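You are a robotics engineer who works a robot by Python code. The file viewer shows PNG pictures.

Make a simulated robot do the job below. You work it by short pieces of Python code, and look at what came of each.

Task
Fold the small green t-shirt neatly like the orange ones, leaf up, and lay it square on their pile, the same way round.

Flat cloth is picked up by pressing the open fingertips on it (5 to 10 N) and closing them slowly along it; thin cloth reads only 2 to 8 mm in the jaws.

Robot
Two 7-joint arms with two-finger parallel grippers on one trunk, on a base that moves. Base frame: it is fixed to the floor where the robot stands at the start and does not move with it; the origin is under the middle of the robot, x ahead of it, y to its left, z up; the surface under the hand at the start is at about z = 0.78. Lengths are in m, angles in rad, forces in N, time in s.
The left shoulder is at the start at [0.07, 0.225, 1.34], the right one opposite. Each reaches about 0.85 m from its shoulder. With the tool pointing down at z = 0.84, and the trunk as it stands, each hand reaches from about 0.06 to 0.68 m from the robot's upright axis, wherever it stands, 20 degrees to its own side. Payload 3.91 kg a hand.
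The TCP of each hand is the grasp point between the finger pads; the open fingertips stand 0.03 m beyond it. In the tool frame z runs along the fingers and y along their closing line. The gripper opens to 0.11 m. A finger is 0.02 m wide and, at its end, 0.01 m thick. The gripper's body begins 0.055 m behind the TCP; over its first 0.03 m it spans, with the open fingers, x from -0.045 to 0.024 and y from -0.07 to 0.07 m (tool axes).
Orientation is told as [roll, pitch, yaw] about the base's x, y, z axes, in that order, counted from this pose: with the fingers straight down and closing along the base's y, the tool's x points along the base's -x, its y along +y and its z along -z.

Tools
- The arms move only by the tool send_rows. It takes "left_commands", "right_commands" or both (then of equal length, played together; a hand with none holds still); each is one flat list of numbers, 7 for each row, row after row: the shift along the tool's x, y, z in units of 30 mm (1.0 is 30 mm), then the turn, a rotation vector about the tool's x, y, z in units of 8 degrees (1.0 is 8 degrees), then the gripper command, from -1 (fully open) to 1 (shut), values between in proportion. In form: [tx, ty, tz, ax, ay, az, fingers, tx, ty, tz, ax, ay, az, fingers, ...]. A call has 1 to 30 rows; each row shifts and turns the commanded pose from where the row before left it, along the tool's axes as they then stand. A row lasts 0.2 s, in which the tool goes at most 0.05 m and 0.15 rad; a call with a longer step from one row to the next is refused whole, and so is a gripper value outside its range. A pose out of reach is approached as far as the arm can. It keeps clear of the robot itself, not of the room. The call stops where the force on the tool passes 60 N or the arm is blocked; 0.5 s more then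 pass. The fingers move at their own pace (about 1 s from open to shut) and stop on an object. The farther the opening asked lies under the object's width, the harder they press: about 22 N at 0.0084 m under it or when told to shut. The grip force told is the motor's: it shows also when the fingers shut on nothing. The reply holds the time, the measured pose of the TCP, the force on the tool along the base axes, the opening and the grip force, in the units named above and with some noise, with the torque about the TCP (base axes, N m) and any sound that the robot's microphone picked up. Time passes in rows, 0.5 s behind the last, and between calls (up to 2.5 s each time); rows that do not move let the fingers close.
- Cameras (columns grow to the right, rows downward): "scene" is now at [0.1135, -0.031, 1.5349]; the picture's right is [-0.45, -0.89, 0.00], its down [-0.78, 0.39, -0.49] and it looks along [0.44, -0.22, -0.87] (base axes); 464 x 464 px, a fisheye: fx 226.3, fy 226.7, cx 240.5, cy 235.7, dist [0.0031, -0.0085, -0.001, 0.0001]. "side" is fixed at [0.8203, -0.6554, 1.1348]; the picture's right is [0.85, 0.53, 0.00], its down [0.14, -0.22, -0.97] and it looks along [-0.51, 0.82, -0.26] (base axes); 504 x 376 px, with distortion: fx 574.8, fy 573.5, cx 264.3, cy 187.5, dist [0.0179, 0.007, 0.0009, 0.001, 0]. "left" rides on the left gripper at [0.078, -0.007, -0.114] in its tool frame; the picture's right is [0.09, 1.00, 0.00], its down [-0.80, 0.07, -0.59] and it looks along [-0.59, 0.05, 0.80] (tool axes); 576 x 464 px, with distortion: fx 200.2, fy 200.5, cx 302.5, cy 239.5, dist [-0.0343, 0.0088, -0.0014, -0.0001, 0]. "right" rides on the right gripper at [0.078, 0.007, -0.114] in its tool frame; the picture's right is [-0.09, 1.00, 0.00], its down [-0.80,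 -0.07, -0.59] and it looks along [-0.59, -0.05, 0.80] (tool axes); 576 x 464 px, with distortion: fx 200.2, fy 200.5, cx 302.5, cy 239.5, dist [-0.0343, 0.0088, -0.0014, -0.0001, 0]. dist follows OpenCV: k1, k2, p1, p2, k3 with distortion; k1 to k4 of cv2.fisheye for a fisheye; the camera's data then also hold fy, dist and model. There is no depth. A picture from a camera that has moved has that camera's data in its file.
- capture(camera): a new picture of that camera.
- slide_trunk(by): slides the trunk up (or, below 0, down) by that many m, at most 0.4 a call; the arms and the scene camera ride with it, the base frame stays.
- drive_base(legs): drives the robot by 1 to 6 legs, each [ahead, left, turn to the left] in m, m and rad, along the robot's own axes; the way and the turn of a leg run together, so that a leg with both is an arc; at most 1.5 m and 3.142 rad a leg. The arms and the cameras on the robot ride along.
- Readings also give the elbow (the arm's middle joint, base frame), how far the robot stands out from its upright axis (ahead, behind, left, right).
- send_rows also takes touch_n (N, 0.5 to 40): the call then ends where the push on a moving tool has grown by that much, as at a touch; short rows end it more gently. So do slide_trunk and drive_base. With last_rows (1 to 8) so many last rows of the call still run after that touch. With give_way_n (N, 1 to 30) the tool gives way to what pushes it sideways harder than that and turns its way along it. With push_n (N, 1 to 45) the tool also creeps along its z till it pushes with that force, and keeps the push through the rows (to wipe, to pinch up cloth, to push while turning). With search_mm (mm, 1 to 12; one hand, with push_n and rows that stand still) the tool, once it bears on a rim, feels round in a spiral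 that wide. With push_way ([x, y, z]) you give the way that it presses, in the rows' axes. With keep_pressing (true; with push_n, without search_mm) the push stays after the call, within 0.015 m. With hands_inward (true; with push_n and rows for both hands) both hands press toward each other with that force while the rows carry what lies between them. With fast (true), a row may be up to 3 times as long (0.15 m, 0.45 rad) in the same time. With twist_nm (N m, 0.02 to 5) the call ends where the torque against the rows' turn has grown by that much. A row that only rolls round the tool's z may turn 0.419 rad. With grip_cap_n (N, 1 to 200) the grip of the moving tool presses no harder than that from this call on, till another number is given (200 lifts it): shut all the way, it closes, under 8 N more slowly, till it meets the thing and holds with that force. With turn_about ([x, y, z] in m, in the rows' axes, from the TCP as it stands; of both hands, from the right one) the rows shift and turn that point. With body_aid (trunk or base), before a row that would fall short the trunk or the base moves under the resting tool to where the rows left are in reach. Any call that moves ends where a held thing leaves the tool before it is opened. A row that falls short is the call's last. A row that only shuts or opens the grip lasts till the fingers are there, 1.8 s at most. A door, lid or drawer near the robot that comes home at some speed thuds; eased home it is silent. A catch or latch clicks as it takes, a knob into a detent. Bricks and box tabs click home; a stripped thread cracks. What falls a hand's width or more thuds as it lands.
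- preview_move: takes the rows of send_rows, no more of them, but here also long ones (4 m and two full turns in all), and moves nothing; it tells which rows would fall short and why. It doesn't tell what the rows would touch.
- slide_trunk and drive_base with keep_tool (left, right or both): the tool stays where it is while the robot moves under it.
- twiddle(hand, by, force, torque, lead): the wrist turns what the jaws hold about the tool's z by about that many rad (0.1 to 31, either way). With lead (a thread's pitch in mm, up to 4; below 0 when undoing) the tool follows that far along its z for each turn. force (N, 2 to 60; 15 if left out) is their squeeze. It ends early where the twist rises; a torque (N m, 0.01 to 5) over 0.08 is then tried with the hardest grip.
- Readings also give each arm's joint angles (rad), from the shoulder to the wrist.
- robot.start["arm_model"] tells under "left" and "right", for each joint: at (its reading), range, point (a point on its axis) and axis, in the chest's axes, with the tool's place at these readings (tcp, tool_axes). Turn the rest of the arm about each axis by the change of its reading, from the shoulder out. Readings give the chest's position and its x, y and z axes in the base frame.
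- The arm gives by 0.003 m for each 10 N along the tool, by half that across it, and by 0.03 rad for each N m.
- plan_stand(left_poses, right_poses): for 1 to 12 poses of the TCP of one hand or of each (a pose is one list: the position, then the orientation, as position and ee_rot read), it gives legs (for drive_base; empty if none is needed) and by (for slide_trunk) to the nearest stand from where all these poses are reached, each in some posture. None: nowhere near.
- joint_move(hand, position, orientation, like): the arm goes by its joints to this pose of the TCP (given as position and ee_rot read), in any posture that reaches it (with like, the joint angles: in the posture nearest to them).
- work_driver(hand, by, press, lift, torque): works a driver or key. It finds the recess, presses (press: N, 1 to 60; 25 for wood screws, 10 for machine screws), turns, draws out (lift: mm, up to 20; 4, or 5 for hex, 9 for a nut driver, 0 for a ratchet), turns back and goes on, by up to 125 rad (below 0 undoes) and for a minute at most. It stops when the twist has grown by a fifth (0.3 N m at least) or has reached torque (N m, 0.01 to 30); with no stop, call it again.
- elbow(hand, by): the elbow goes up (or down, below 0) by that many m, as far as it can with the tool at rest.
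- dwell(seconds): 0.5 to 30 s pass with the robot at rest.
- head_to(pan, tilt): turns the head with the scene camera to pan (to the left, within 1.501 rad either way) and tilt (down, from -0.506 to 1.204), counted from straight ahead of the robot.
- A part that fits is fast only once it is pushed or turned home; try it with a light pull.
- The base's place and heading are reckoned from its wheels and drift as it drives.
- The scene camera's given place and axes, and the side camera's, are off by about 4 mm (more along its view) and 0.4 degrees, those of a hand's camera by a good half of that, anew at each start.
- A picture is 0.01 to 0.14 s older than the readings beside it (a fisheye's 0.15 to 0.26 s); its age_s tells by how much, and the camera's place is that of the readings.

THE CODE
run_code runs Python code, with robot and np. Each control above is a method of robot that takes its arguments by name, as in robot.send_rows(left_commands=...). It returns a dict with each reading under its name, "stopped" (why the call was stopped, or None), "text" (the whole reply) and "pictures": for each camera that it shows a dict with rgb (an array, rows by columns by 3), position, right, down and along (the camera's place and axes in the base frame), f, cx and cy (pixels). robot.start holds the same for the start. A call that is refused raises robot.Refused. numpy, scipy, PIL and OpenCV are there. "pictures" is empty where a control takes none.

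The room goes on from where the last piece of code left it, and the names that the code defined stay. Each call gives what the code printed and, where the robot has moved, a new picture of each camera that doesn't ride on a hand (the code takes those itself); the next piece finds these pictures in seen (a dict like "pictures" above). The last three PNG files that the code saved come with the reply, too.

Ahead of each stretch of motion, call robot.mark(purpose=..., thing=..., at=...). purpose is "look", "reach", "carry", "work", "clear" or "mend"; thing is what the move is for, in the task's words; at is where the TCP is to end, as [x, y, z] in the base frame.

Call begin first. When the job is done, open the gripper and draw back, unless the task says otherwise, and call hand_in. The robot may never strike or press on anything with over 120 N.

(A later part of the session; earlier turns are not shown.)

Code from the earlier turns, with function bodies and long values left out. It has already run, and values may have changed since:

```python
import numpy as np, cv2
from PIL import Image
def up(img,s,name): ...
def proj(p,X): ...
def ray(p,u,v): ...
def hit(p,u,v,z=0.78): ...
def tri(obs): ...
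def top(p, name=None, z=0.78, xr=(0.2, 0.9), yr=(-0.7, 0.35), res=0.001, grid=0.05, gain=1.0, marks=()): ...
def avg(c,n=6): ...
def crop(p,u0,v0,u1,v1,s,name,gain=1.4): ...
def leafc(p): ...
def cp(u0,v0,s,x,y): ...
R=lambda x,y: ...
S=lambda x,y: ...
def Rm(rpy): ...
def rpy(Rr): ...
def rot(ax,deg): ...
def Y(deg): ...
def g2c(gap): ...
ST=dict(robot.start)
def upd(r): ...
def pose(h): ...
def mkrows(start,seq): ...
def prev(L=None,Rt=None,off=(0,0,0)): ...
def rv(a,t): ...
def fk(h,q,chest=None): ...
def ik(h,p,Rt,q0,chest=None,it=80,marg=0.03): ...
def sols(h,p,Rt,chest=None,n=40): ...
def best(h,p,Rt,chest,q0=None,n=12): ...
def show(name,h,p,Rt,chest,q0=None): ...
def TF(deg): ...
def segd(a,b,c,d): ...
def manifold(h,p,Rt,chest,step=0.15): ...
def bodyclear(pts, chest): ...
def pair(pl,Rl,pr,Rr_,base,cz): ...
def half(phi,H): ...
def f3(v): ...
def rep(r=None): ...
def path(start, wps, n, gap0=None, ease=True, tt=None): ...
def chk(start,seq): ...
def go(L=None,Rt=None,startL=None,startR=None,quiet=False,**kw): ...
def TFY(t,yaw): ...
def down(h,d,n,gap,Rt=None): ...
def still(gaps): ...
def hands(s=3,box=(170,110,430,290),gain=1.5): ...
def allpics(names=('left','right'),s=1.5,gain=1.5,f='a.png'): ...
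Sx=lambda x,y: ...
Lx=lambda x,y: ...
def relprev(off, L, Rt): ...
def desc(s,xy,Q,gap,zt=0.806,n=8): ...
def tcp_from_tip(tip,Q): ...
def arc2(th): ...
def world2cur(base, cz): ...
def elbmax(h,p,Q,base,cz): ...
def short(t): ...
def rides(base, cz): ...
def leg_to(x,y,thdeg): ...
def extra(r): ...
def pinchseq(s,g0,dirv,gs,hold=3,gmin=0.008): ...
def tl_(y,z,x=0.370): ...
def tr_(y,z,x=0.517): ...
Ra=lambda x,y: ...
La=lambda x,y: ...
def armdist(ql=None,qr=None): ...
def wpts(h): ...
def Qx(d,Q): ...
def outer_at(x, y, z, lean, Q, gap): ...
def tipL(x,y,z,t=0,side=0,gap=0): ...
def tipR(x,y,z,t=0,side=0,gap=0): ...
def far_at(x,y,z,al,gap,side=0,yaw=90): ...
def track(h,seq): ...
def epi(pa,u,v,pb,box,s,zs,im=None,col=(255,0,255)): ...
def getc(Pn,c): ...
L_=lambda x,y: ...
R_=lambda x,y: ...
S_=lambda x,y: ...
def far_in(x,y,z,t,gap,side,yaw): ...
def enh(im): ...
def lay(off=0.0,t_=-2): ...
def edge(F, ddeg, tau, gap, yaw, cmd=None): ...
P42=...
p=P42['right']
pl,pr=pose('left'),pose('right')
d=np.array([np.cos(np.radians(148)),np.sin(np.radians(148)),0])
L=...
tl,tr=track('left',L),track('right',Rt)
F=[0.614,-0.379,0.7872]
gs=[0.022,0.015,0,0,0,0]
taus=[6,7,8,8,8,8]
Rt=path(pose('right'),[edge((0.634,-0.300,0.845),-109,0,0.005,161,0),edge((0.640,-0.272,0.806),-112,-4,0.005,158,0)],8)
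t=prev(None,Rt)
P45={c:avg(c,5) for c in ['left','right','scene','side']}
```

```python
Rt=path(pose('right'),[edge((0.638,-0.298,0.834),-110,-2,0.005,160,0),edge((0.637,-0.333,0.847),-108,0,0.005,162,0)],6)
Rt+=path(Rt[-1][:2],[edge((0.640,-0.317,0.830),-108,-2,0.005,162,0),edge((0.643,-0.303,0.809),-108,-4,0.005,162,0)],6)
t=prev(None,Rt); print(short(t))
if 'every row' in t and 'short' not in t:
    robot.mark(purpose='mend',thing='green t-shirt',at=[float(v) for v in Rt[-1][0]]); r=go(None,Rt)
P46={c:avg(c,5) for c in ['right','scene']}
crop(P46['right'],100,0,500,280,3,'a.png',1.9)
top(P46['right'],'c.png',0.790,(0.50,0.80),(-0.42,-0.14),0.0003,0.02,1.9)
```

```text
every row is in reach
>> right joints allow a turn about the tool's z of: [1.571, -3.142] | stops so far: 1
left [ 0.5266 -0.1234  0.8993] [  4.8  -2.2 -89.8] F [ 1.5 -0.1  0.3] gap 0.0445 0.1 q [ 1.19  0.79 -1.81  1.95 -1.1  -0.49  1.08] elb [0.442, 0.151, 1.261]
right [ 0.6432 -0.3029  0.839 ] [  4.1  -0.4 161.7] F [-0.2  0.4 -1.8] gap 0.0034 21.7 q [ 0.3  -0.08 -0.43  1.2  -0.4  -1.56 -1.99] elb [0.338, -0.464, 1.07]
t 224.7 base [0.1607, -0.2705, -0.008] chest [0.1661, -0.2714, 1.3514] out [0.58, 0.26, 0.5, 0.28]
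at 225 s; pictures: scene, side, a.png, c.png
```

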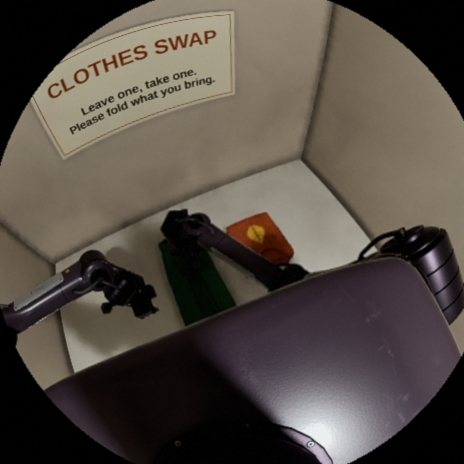

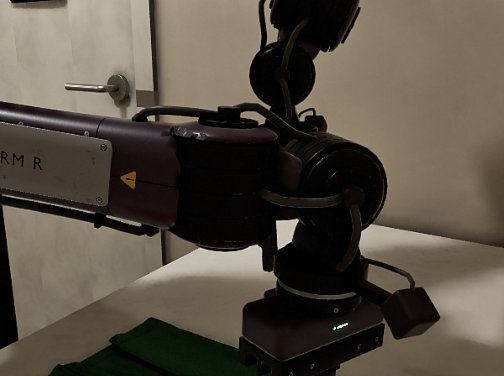

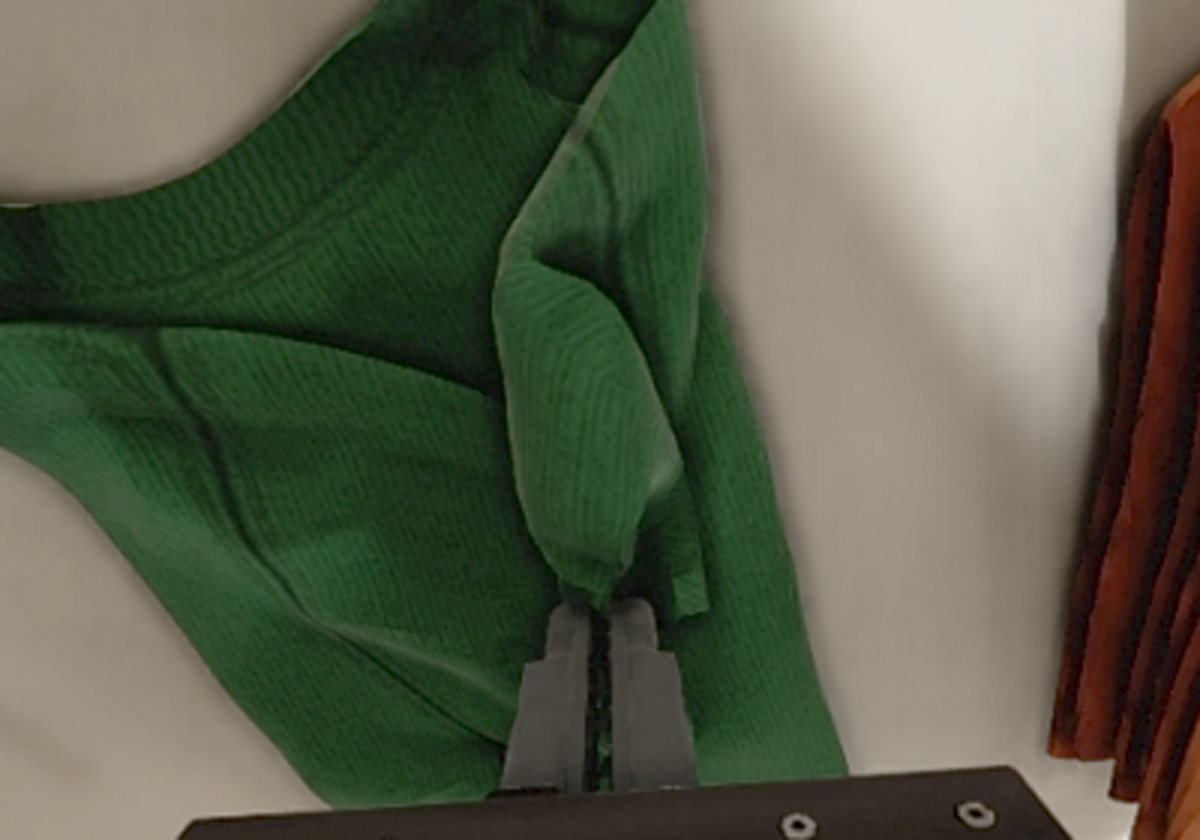

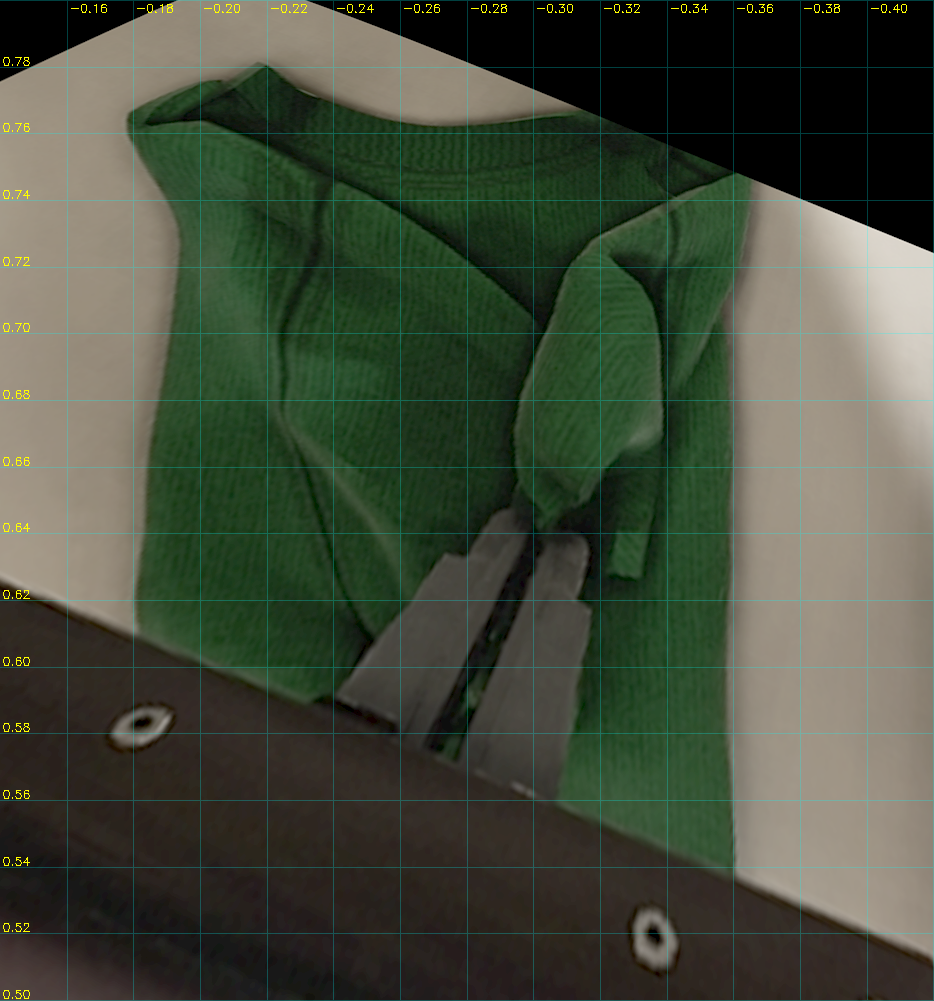

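```python
pr=pose('right'); d=np.array([np.cos(np.radians(-108)),np.sin(np.radians(-108)),0])
Rt=[(pr[0]-d*s+[0,0,dz],pr[1],g) for s,dz,g in ((0.003,0,0.016),(0.009,0.001,0.028),(0.015,0.002,0.040),(0.021,0.003,0.050),(0.024,0.004,0.050))]
t=prev(None,Rt); print(short(t))
if 'every row' in t and 'short' not in t: r=go(None,Rt)
P47={c:avg(c,5) for c in ['right','scene']}
crop(P47['right'],100,0,500,280,3,'a.png',1.9)
top(P47['right'],'c.png',0.795,(0.50,0.80),(-0.42,-0.14),0.0003,0.02,1.9)
```

```text
every row is in reach
>> right joints allow a turn about the tool's z of: [0.349, -3.142] | stops so far: 1
left [ 0.5266 -0.1233  0.8993] [  4.8  -2.2 -89.8] F [1.7 0.  0.4] gap 0.0445 0.0 q [ 1.19  0.79 -1.81  1.95 -1.1  -0.49  1.08] elb [0.442, 0.151, 1.261]
right [ 0.6505 -0.2802  0.8431] [ 4.300e+00 -1.000e-01  1.617e+02] F [-0.3 -2.2 -2. ] gap 0.0498 0.0 q [ 0.35 -0.12 -0.47  1.13 -0.38 -1.56 -1.97] elb [0.352, -0.453, 1.077]
t 226.1 base [0.1607, -0.2705, -0.008] chest [0.1662, -0.2713, 1.3514] out [0.59, 0.26, 0.5, 0.28]
at 226 s; pictures: scene, side, a.png, c.png
```

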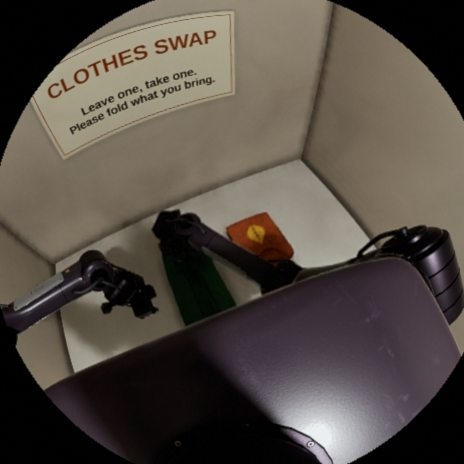

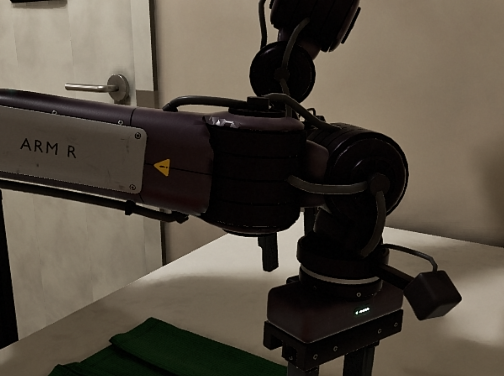

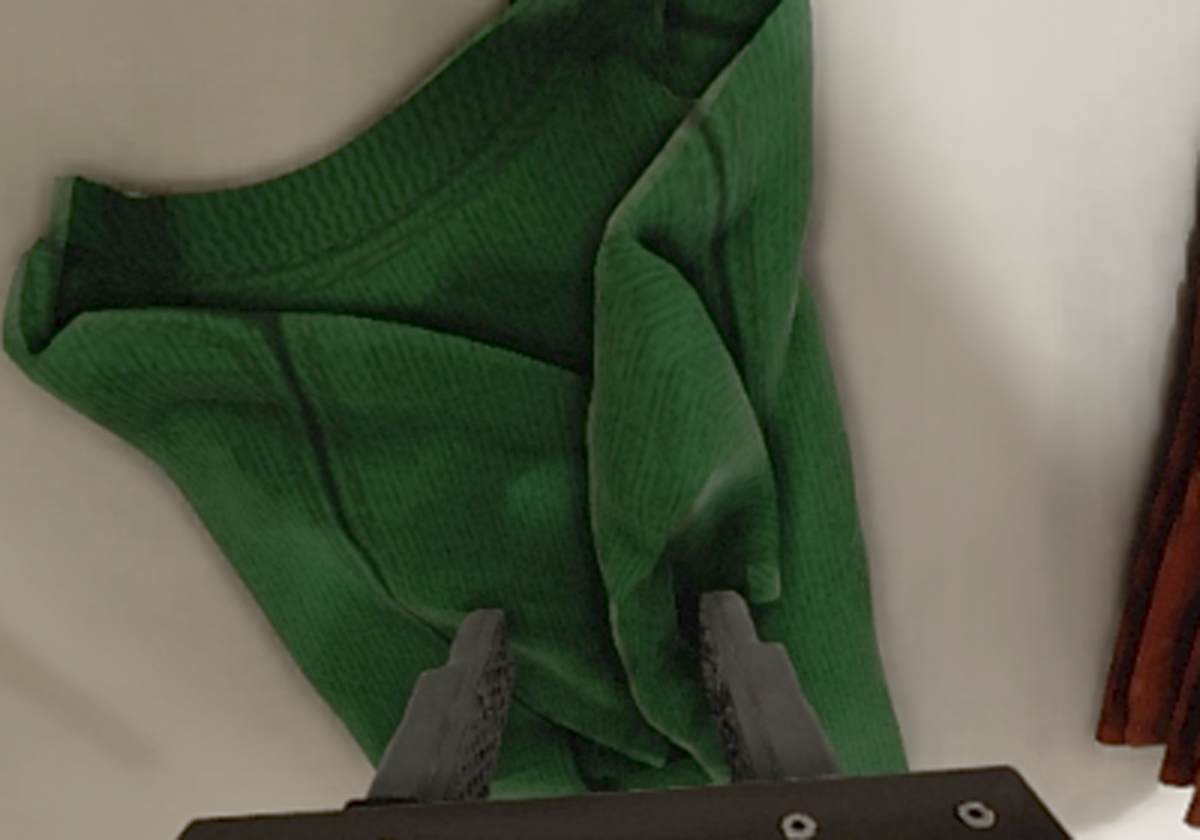

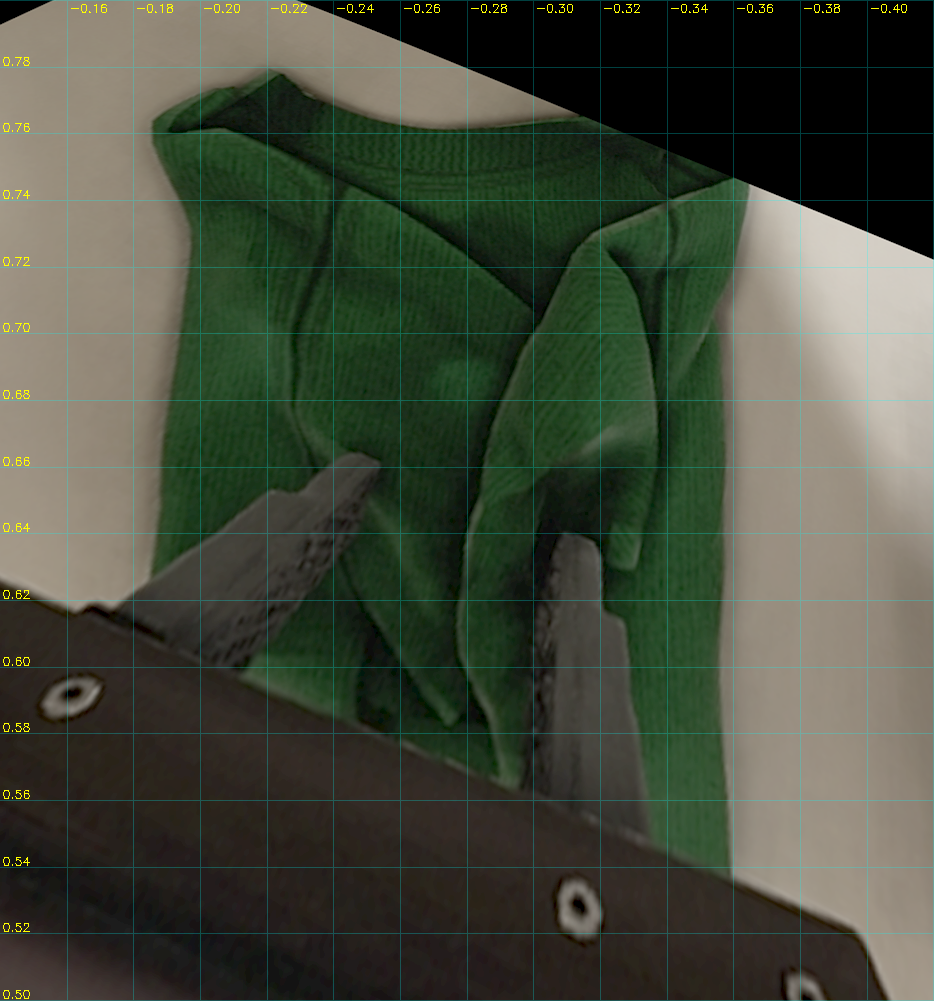

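```python
Rt=path(pose('right'),[edge((0.648,-0.288,0.812),72,-2,0.046,162),edge((0.659,-0.245,0.808),72,-7,0.036,162),edge((0.664,-0.226,0.812),72,-8,0.034,162),edge((0.662,-0.222,0.845),72,-6,0.034,162)],13,gap0=0.05)
t=prev(None,Rt); print(short(t)); print([armdist(None,q) for q,e in track('right',Rt)])
if 'every row' in t and 'short' not in t: r=go(None,Rt)
P48={c:avg(c,5) for c in ['right','scene','left']}
crop(P48['right'],140,0,540,280,3,'a.png',1.9)
crop(P48['left'],260,180,576,340,4,'b.png',1.8)
top(P48['right'],'c.png',0.792,(0.50,0.80),(-0.42,-0.14),0.0003,0.02,1.9)
```

```text
every row is in reach
[np.float64(0.196), np.float64(0.196), np.float64(0.194), np.float64(0.191), np.float64(0.186), np.float64(0.182), np.float64(0.177), np.float64(0.173), np.float64(0.169), np.float64(0.167), np.float64(0.166), np.float64(0.164), np.float64(0.164)]
>> right joints allow a turn about the tool's z of: [0.0, -3.316] | stops so far: 1
left [ 0.5266 -0.1231  0.8992] [  4.8  -2.2 -89.8] F [ 1.8 -0.4  1.1] gap 0.0445 0.1 q [ 1.19  0.79 -1.81  1.95 -1.1  -0.49  1.08] elb [0.442, 0.151, 1.262]
right [ 0.666  -0.2091  0.8764] [ -6.    0.  162.3] F [ 0.4  0.2 -3. ] gap 0.0339 0.2 q [ 0.54 -0.17 -0.49  0.96 -0.96 -1.34 -1.36] elb [0.4, -0.437, 1.108]
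t 230.2 base [0.1607, -0.2705, -0.008] chest [0.1664, -0.2711, 1.3525] out [0.6, 0.26, 0.5, 0.29]
at 230 s; pictures: scene, side, a.png, b.png, c.png
```

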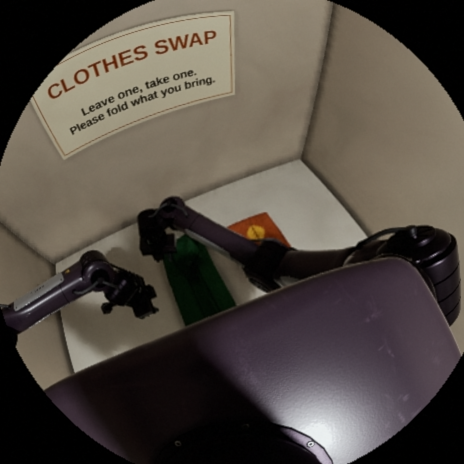

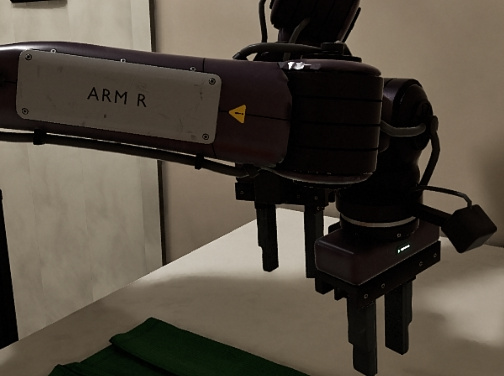

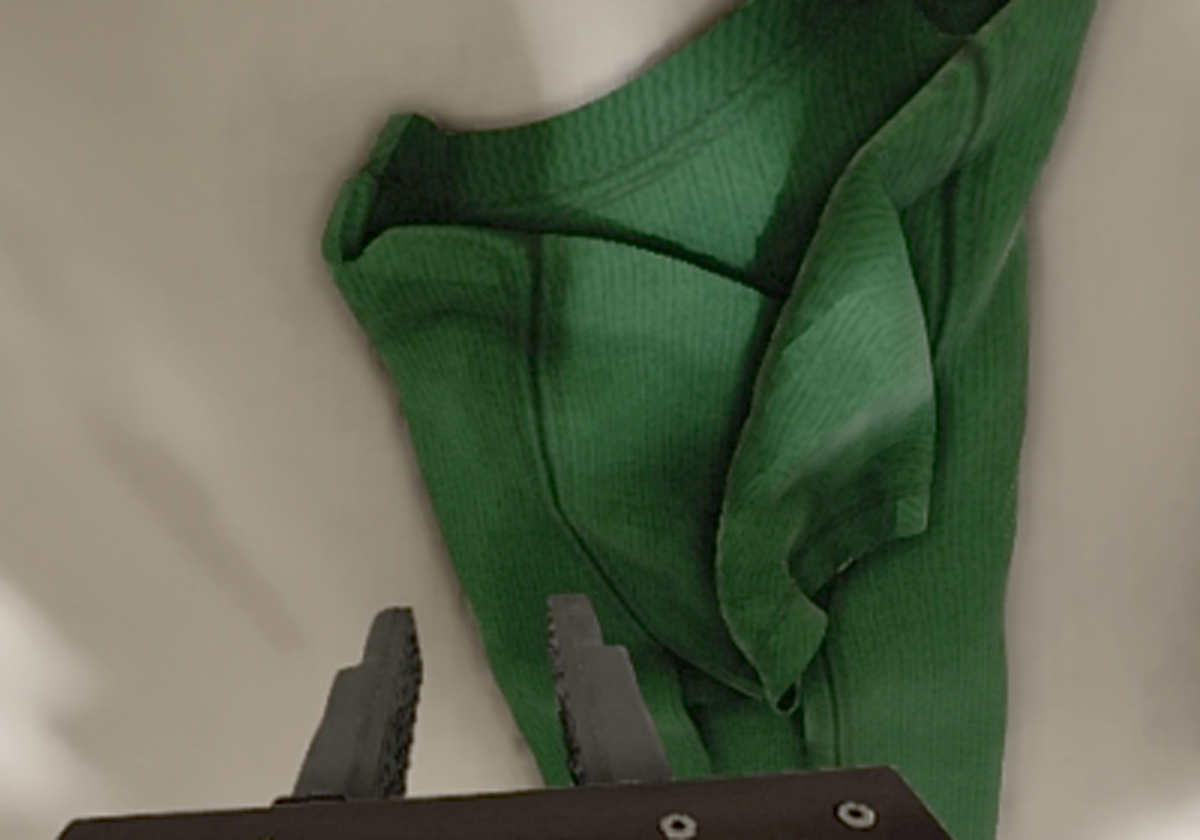

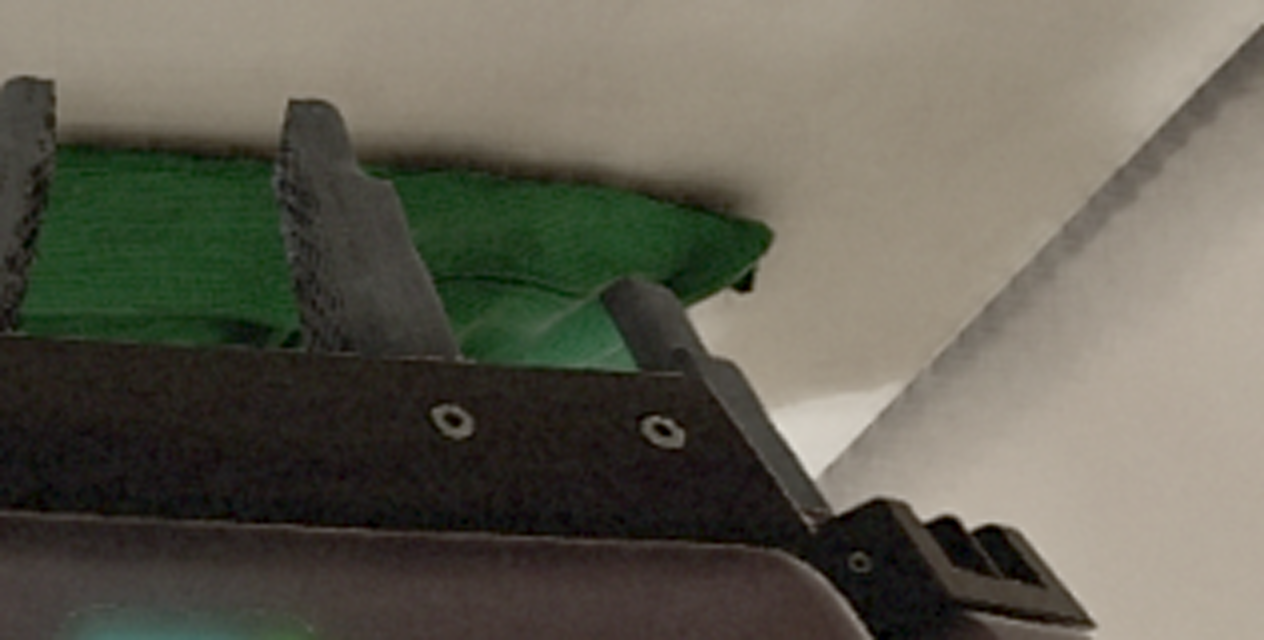

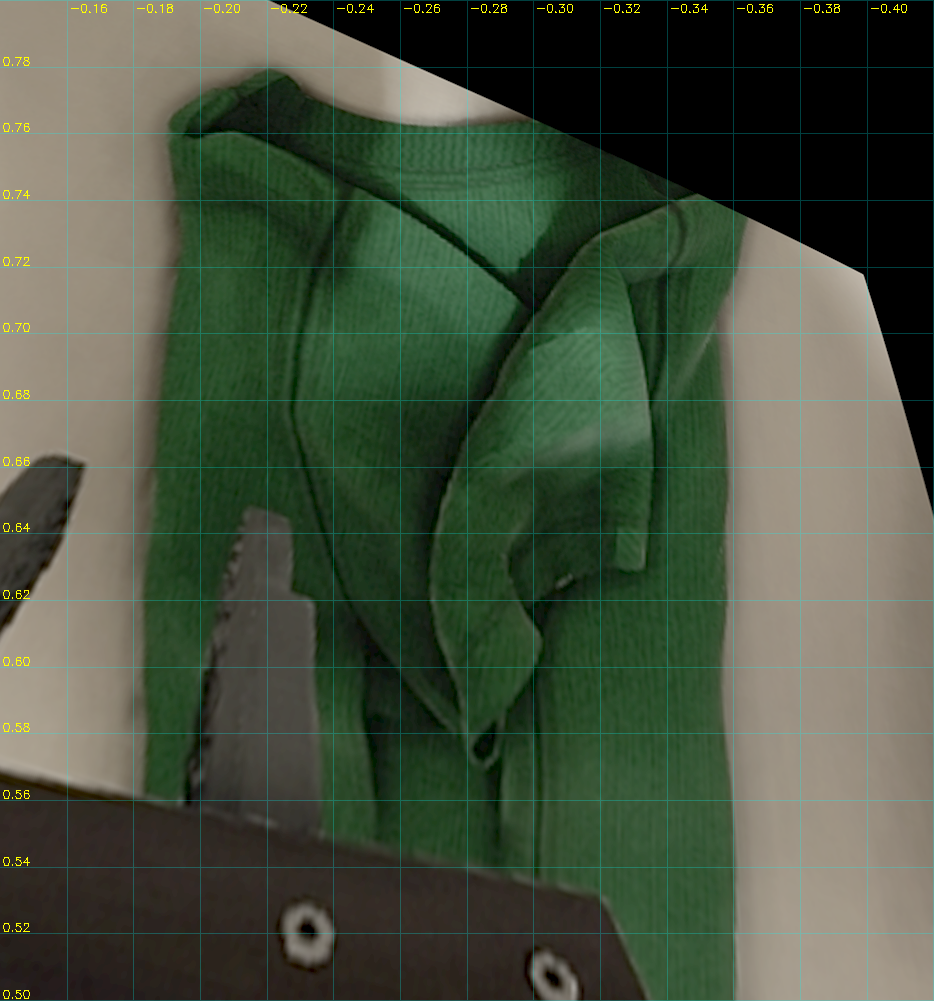

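```python
Rt=path(pose('right'),[edge((0.656,-0.318,0.836),-95,4,0.030,175)],8,gap0=0.034)
t=prev(None,Rt); print(short(t))
if 'every row' in t and 'short' not in t:
    robot.mark(purpose='mend',thing='green t-shirt',at=[float(v) for v in Rt[-1][0]]); r=go(None,Rt)
P49={c:avg(c,8) for c in ['right']}
crop(P49['right'],200,60,380,260,5,'a.png',1.9)
crop(P48['right'],340,40,520,260,5,'b.png',1.9)
# plane sweep between the two views
def sweep(pa,pb,xr,yr,zs,res=0.0005,win=21):
    sc=[]
    for z in zs:
        A=top(pa,None,z,xr,yr,res,0)[...,1].astype(np.float32); B=top(pb,None,z,xr,yr,res,0)[...,1].astype(np.float32)
        A=np.log(A+8);B=np.log(B+8)
        A=cv2.GaussianBlur(A,(0,0),1.0)-cv2.GaussianBlur(A,(0,0),6); B=cv2.GaussianBlur(B,(0,0),1.0)-cv2.GaussianBlur(B,(0,0),6)
        f=lambda M:cv2.GaussianBlur(M,(0,0),win/3)
        sc.append(f(A*B)/np.sqrt(f(A*A)*f(B*B)+1e-10))
    sc=np.array(sc); return np.array(zs)[sc.argmax(0)],sc.max(0)
xr,yr=(0.56,0.76),(-0.37,-0.22)
Z,Sc=sweep(P48['right'],P49['right'],xr,yr,np.arange(0.778,0.83,0.001))
print('     ',np.round(np.arange(-0.23,-0.365,-0.01),2))
for x in np.arange(0.74,0.58,-0.01):
    i=int((xr[1]-x)/0.0005); print('%.2f'%x,' '.join(('%5d'%round((Z[i,j]-0.7805)*1000) if Sc[i,j]>0.55 else '    .') for j in [int((yr[1]-y)/0.0005) for y in np.arange(-0.23,-0.365,-0.01)]))
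top(P49['right'],'c.png',0.797,(0.56,0.78),(-0.40,-0.2),0.00025,0.02,1.9)
```

```text
every row is in reach
>> right joints allow a turn about the tool's z of: [3.491, -2.793] | stops so far: 1
left [ 0.5266 -0.1236  0.8993] [  4.8  -2.2 -89.8] F [ 1.4 -0.4  0.9] gap 0.0445 0.0 q [ 1.19  0.79 -1.81  1.95 -1.1  -0.49  1.08] elb [0.442, 0.151, 1.262]
right [ 0.6541 -0.3352  0.8648] [ -4.5  -0.2 174.9] F [-0.1  1.5 -2.4] gap 0.0308 0.1 q [ 0.38 -0.05 -0.19  1.18 -1.24 -1.46 -1.61] elb [0.362, -0.479, 1.079]
t 232.1 base [0.1607, -0.2705, -0.008] chest [0.1663, -0.2718, 1.3522] out [0.59, 0.26, 0.5, 0.28]
      [-0.23 -0.24 -0.25 -0.26 -0.27 -0.28 -0.29 -0.3  -0.31 -0.32 -0.33 -0.34
 -0.35 -0.36]
0.74     .    23    20    18    15     8     8     7     .    28    27    22     .     .
0.73     .     .     .    18    17    16     .     .    27    29    29    29     .     .
0.72    16    15    16    18    17    16    14     .    26     .     .     .    20     6
0.71    19    17     .    12    13    15    15     .     .    41     .    20     .    11
0.70    21    20     .     .    12     .    23     .     .     .    10    22     .    12
0.69    18    19    17    12    12    23    23    35     .     .     .    49     .    13
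0.68    17    18    14    11    20    21     .    47     .     .    24    47     .     9
0.67     .    17     .     .    23    21    30     .     .    22    21    20    48     9
0.66    11     .    18     .    24    24    26     .     .    21    22    21     .     8
0.65    10     .    16    25    26     .    38     .     .    29    24    23     .     9
0.64     .    10     .    33    32     .     .     .     .    31    23     .    32     9
0.63     .    10    11    41     .     .     .     .     .    26    23    31    31     8
0.62     .     .     .     .     .     .     .     .    16    17    18     .     .     .
0.61     .     .    11     .     .     .     .    24    20    19    19     .     .     .
0.60     .     .     .     .     .     .     .    23    23    21     .     .    29    11
0.59     .     .     .     .     .     .     .    25    24    23     .     .    30    11
0.58     .     .     .     .     .     .     .    24     .     .     .     .    30    12
at 232 s; pictures: scene, side, a.png, b.png, c.png
```

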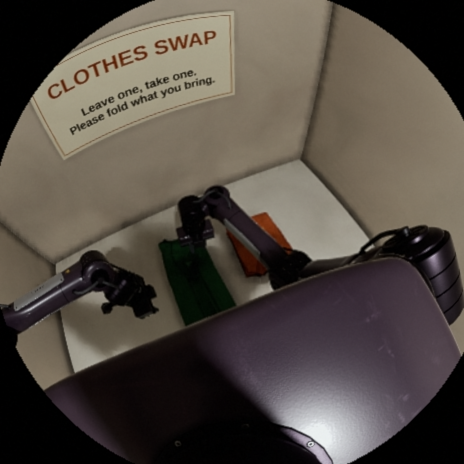

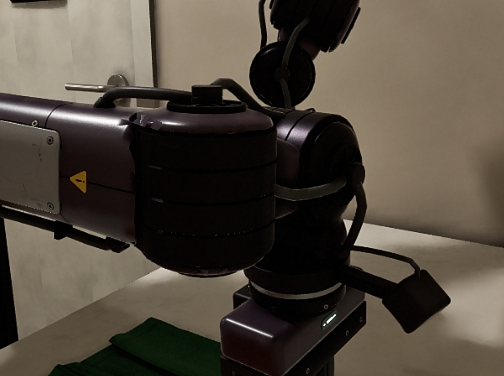

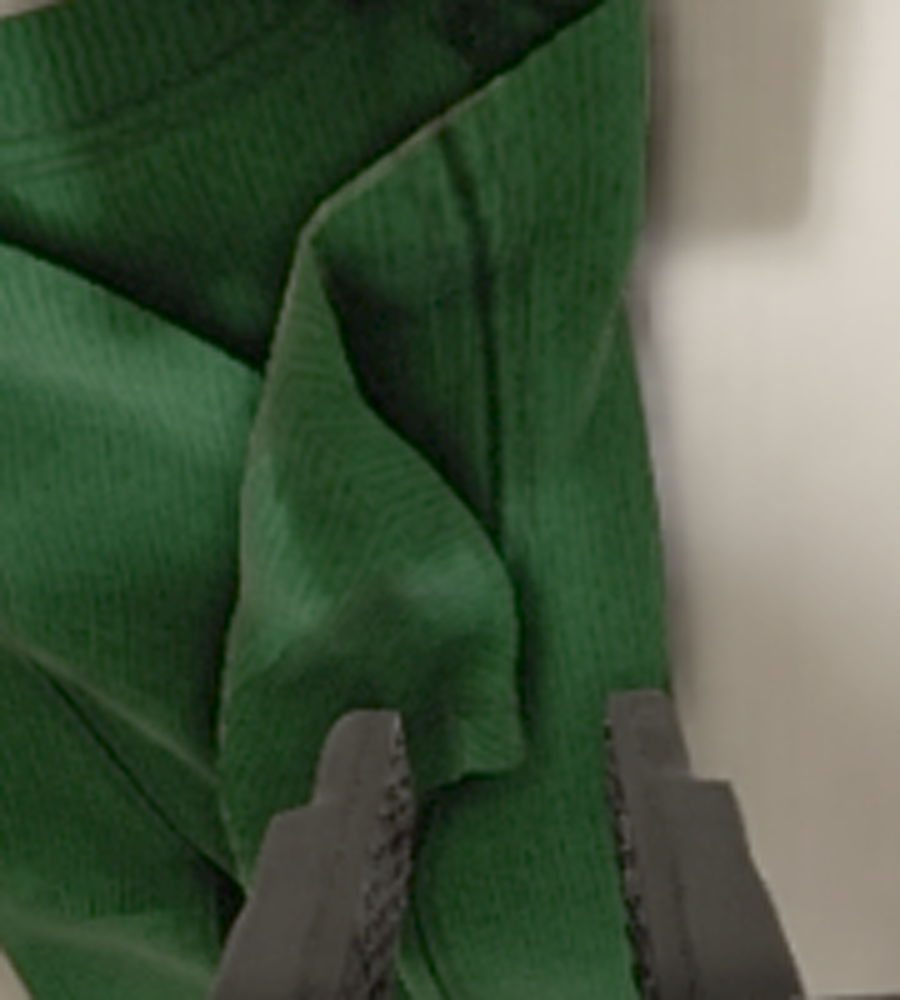

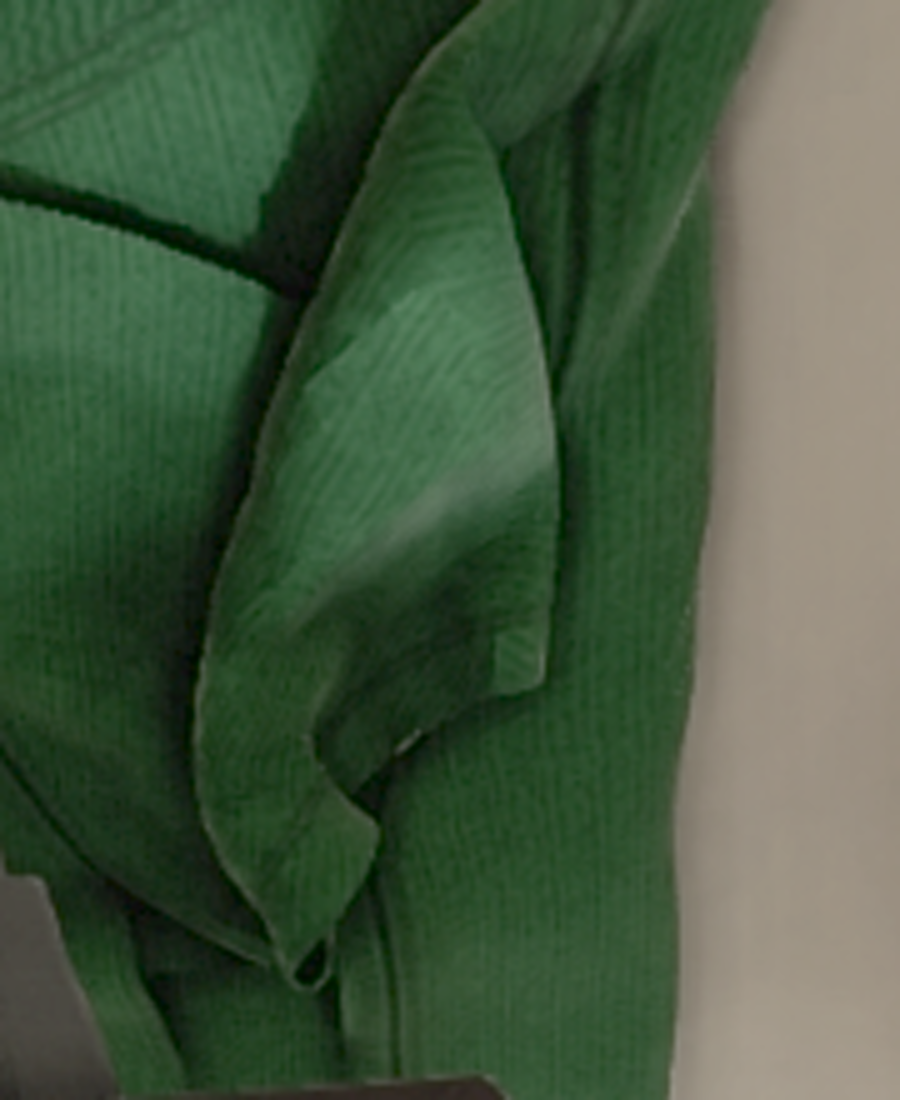

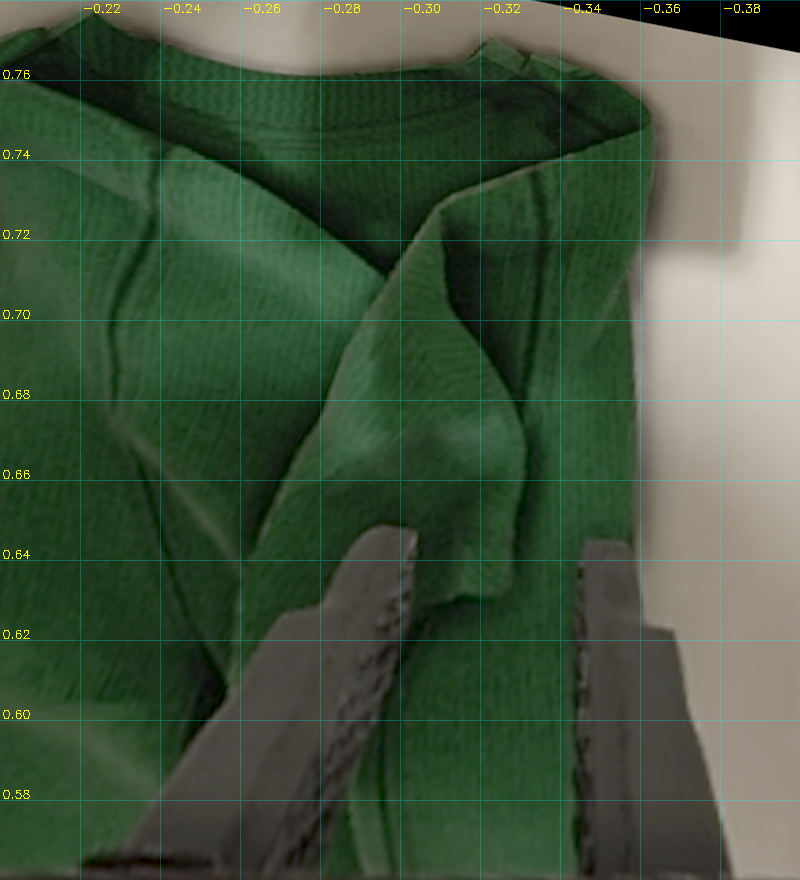

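```python
def blk(x,y,z,side,yaw,gap=0.0):
    Q=rot([1,0,0],side)@Y(yaw); return tcp_from_tip([x,y,z],Q),Q,gap
Rt=path(pose('right'),[blk(0.684,-0.346,0.832,10,170),blk(0.690,-0.346,0.8075,15,168)],7,gap0=0.0)
Rt+=path(Rt[-1][:2],[blk(0.686,-0.310,0.8075,15,166),blk(0.668,-0.265,0.810,15,160),blk(0.660,-0.222,0.810,15,155),blk(0.660,-0.215,0.845,12,152)],17)
t=prev(None,Rt); print(short(t)); print(min(armdist(None,q) for q,e in track('right',Rt)))
if 'every row' in t and 'short' not in t:
    robot.mark(purpose='mend',thing='green t-shirt',at=[float(v) for v in Rt[-1][0]]); r=go(None,Rt)
P50={c:avg(c,6) for c in ['right','left']}
crop(P50['right'],140,0,540,280,3,'a.png',1.9)
top(P50['right'],'c.png',0.795,(0.50,0.80),(-0.42,-0.14),0.0003,0.02,1.9)
```

```text
every row is in reach
0.167
>> right joints allow a turn about the tool's z of: [0.0, -3.491] | stops so far: 1
left [ 0.5267 -0.1232  0.8993] [  4.8  -2.2 -89.8] F [1.2 0.3 1. ] gap 0.0445 0.1 q [ 1.19  0.79 -1.81  1.95 -1.1  -0.49  1.08] elb [0.442, 0.151, 1.262]
right [ 0.6604 -0.2204  0.8734] [-10.2  -5.2 152.6] F [ 0.9 -0.4 -1.7] gap 0.0 17.5 q [ 0.46 -0.17 -0.36  1.03 -1.   -1.34 -1.27] elb [0.381, -0.44, 1.095]
t 238.0 base [0.1607, -0.2705, -0.008] chest [0.1663, -0.2712, 1.3522] out [0.59, 0.26, 0.5, 0.29]
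at 238 s; pictures: scene, side, a.png, c.png
```

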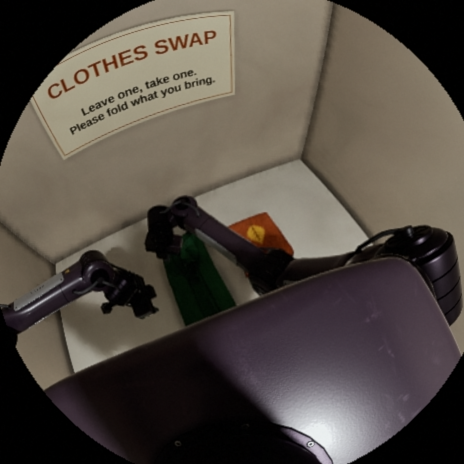

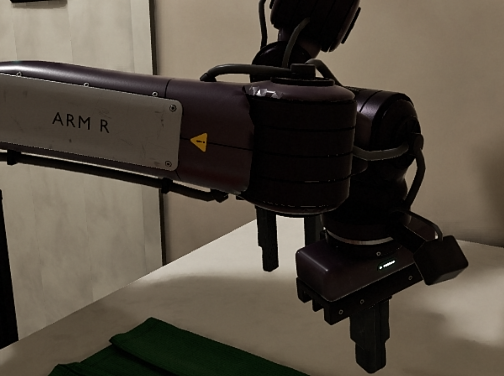

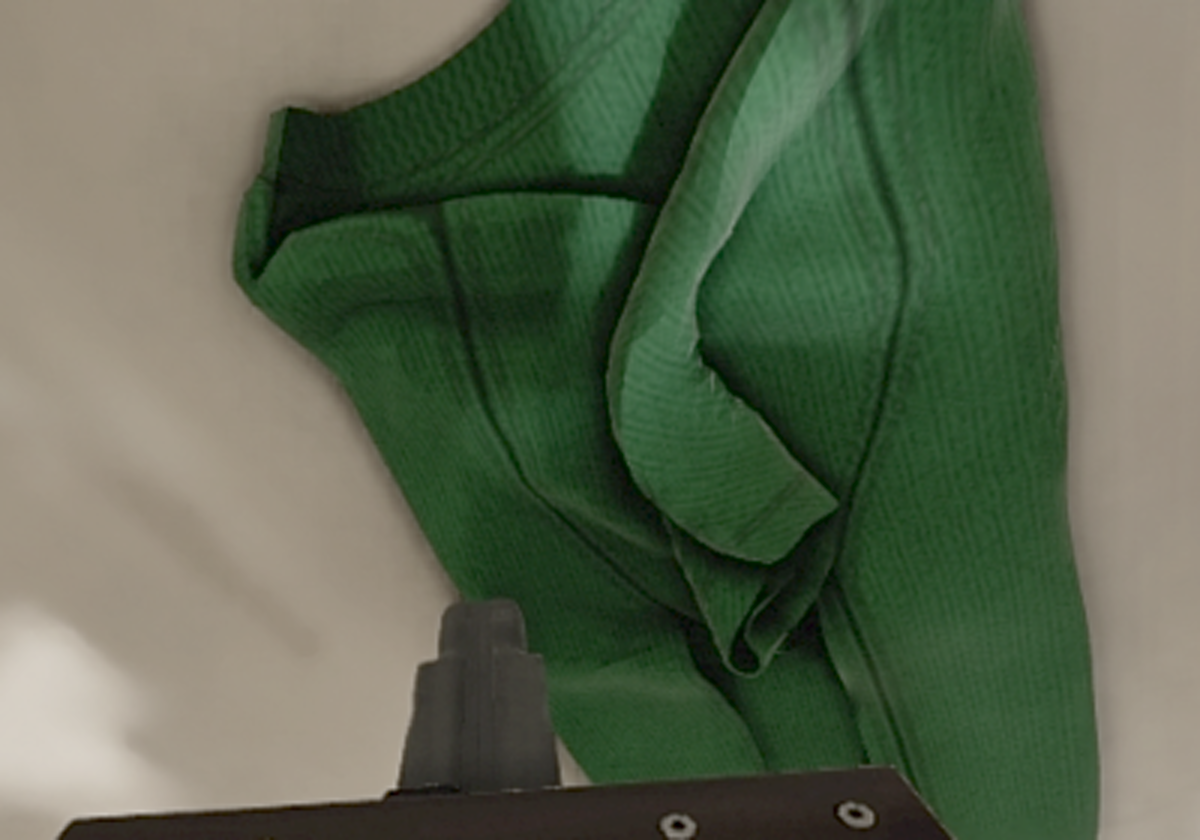

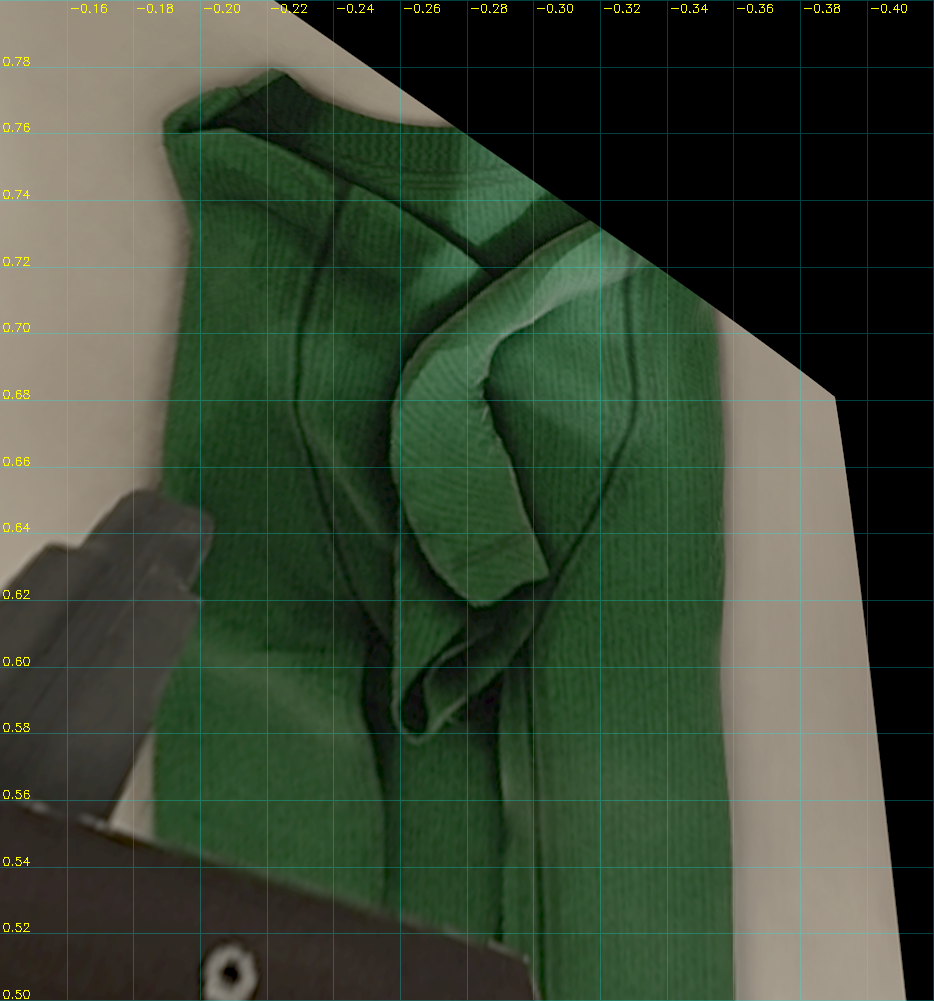

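```python
Rt=path(pose('right'),[edge((0.645,-0.283,0.845),-80,4,0.030,190)],8,gap0=0.03)
t=prev(None,Rt); print(short(t))
if 'every row' in t and 'short' not in t:
    robot.mark(purpose='mend',thing='green t-shirt',at=[float(v) for v in Rt[-1][0]]); r=go(None,Rt)
P51={c:avg(c,8) for c in ['right']}
crop(P51['right'],200,60,400,260,5,'a.png',1.9)
crop(P50['right'],310,40,490,260,5,'b.png',1.9)
xr,yr=(0.56,0.76),(-0.37,-0.22)
Z,Sc=sweep(P50['right'],P51['right'],xr,yr,np.arange(0.778,0.83,0.001))
print('     ',np.round(np.arange(-0.23,-0.365,-0.01),2))
for x in np.arange(0.72,0.58,-0.01):
    i=int((xr[1]-x)/0.0005); print('%.2f'%x,' '.join(('%5d'%round((Z[i,j]-0.7805)*1000) if Sc[i,j]>0.55 else '    .') for j in [int((yr[1]-y)/0.0005) for y in np.arange(-0.23,-0.365,-0.01)]))
```

```text
every row is in reach
>> right joints allow a turn about the tool's z of: [0.524, -2.618] | stops so far: 1
left [ 0.5267 -0.1234  0.8994] [  4.8  -2.2 -89.8] F [1.4 0.6 0.6] gap 0.0445 0.0 q [ 1.19  0.79 -1.81  1.95 -1.1  -0.49  1.08] elb [0.442, 0.151, 1.262]
right [ 0.6482 -0.2998  0.8739] [-4.5e+00 -1.0e-01 -1.7e+02] F [-0.4  0.7 -2.1] gap 0.03 0.2 q [ 0.42 -0.11 -0.23  1.13 -1.29 -1.5  -1.78] elb [0.371, -0.461, 1.086]
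t 240.0 base [0.1607, -0.2705, -0.008] chest [0.1663, -0.2716, 1.3527] out [0.59, 0.26, 0.5, 0.28]
      [-0.23 -0.24 -0.25 -0.26 -0.27 -0.28 -0.29 -0.3  -0.31 -0.32 -0.33 -0.34
 -0.35 -0.36]
0.72    21    21    29    49     .    36    25    22     .     .     .     .     .     .
0.71    27    28     .    36    20    23    20    17    14    29    28     .     .     .
0.70    31    32     .    27    22    21    30    15     3    28    29     .     .     .
0.69    30    30    32    45     .    32    33    -2     .    32    32    28    30     .
0.68    29    32    38    47    49    46    42    41    31    32    31    30    27    28
0.67    28    32    40    49    49    39    38    36     .    26    27    30    25    26
0.66    25    29    38    48    49     .    37    35    24    23    23    31    24    22
0.65    22    29    33    43    49     .    35    36    23    21     .    31    23    20
0.64    18    28    34    44     .    49    35    33    22     .     .     .    25    26
0.63     .    27    34     .     .     .    30    27    18     .     .     .    23    22
0.62    49     .    29     .     .     .    27    28     .     .     .     .    23    22
0.61    38    47     .     .     .    34    30    28    30     .     .    35    22    19
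0.60    28    36     .     .     .    24    30    37     .     .     .     .    22    21
0.59    19     .     .     .     .     .    33    35     .     .     .     .    13    12
0.58     9     .     .     .     .    33    30    33    31     .     .     .     .     2
at 240 s; pictures: scene, side, a.png, b.png
```

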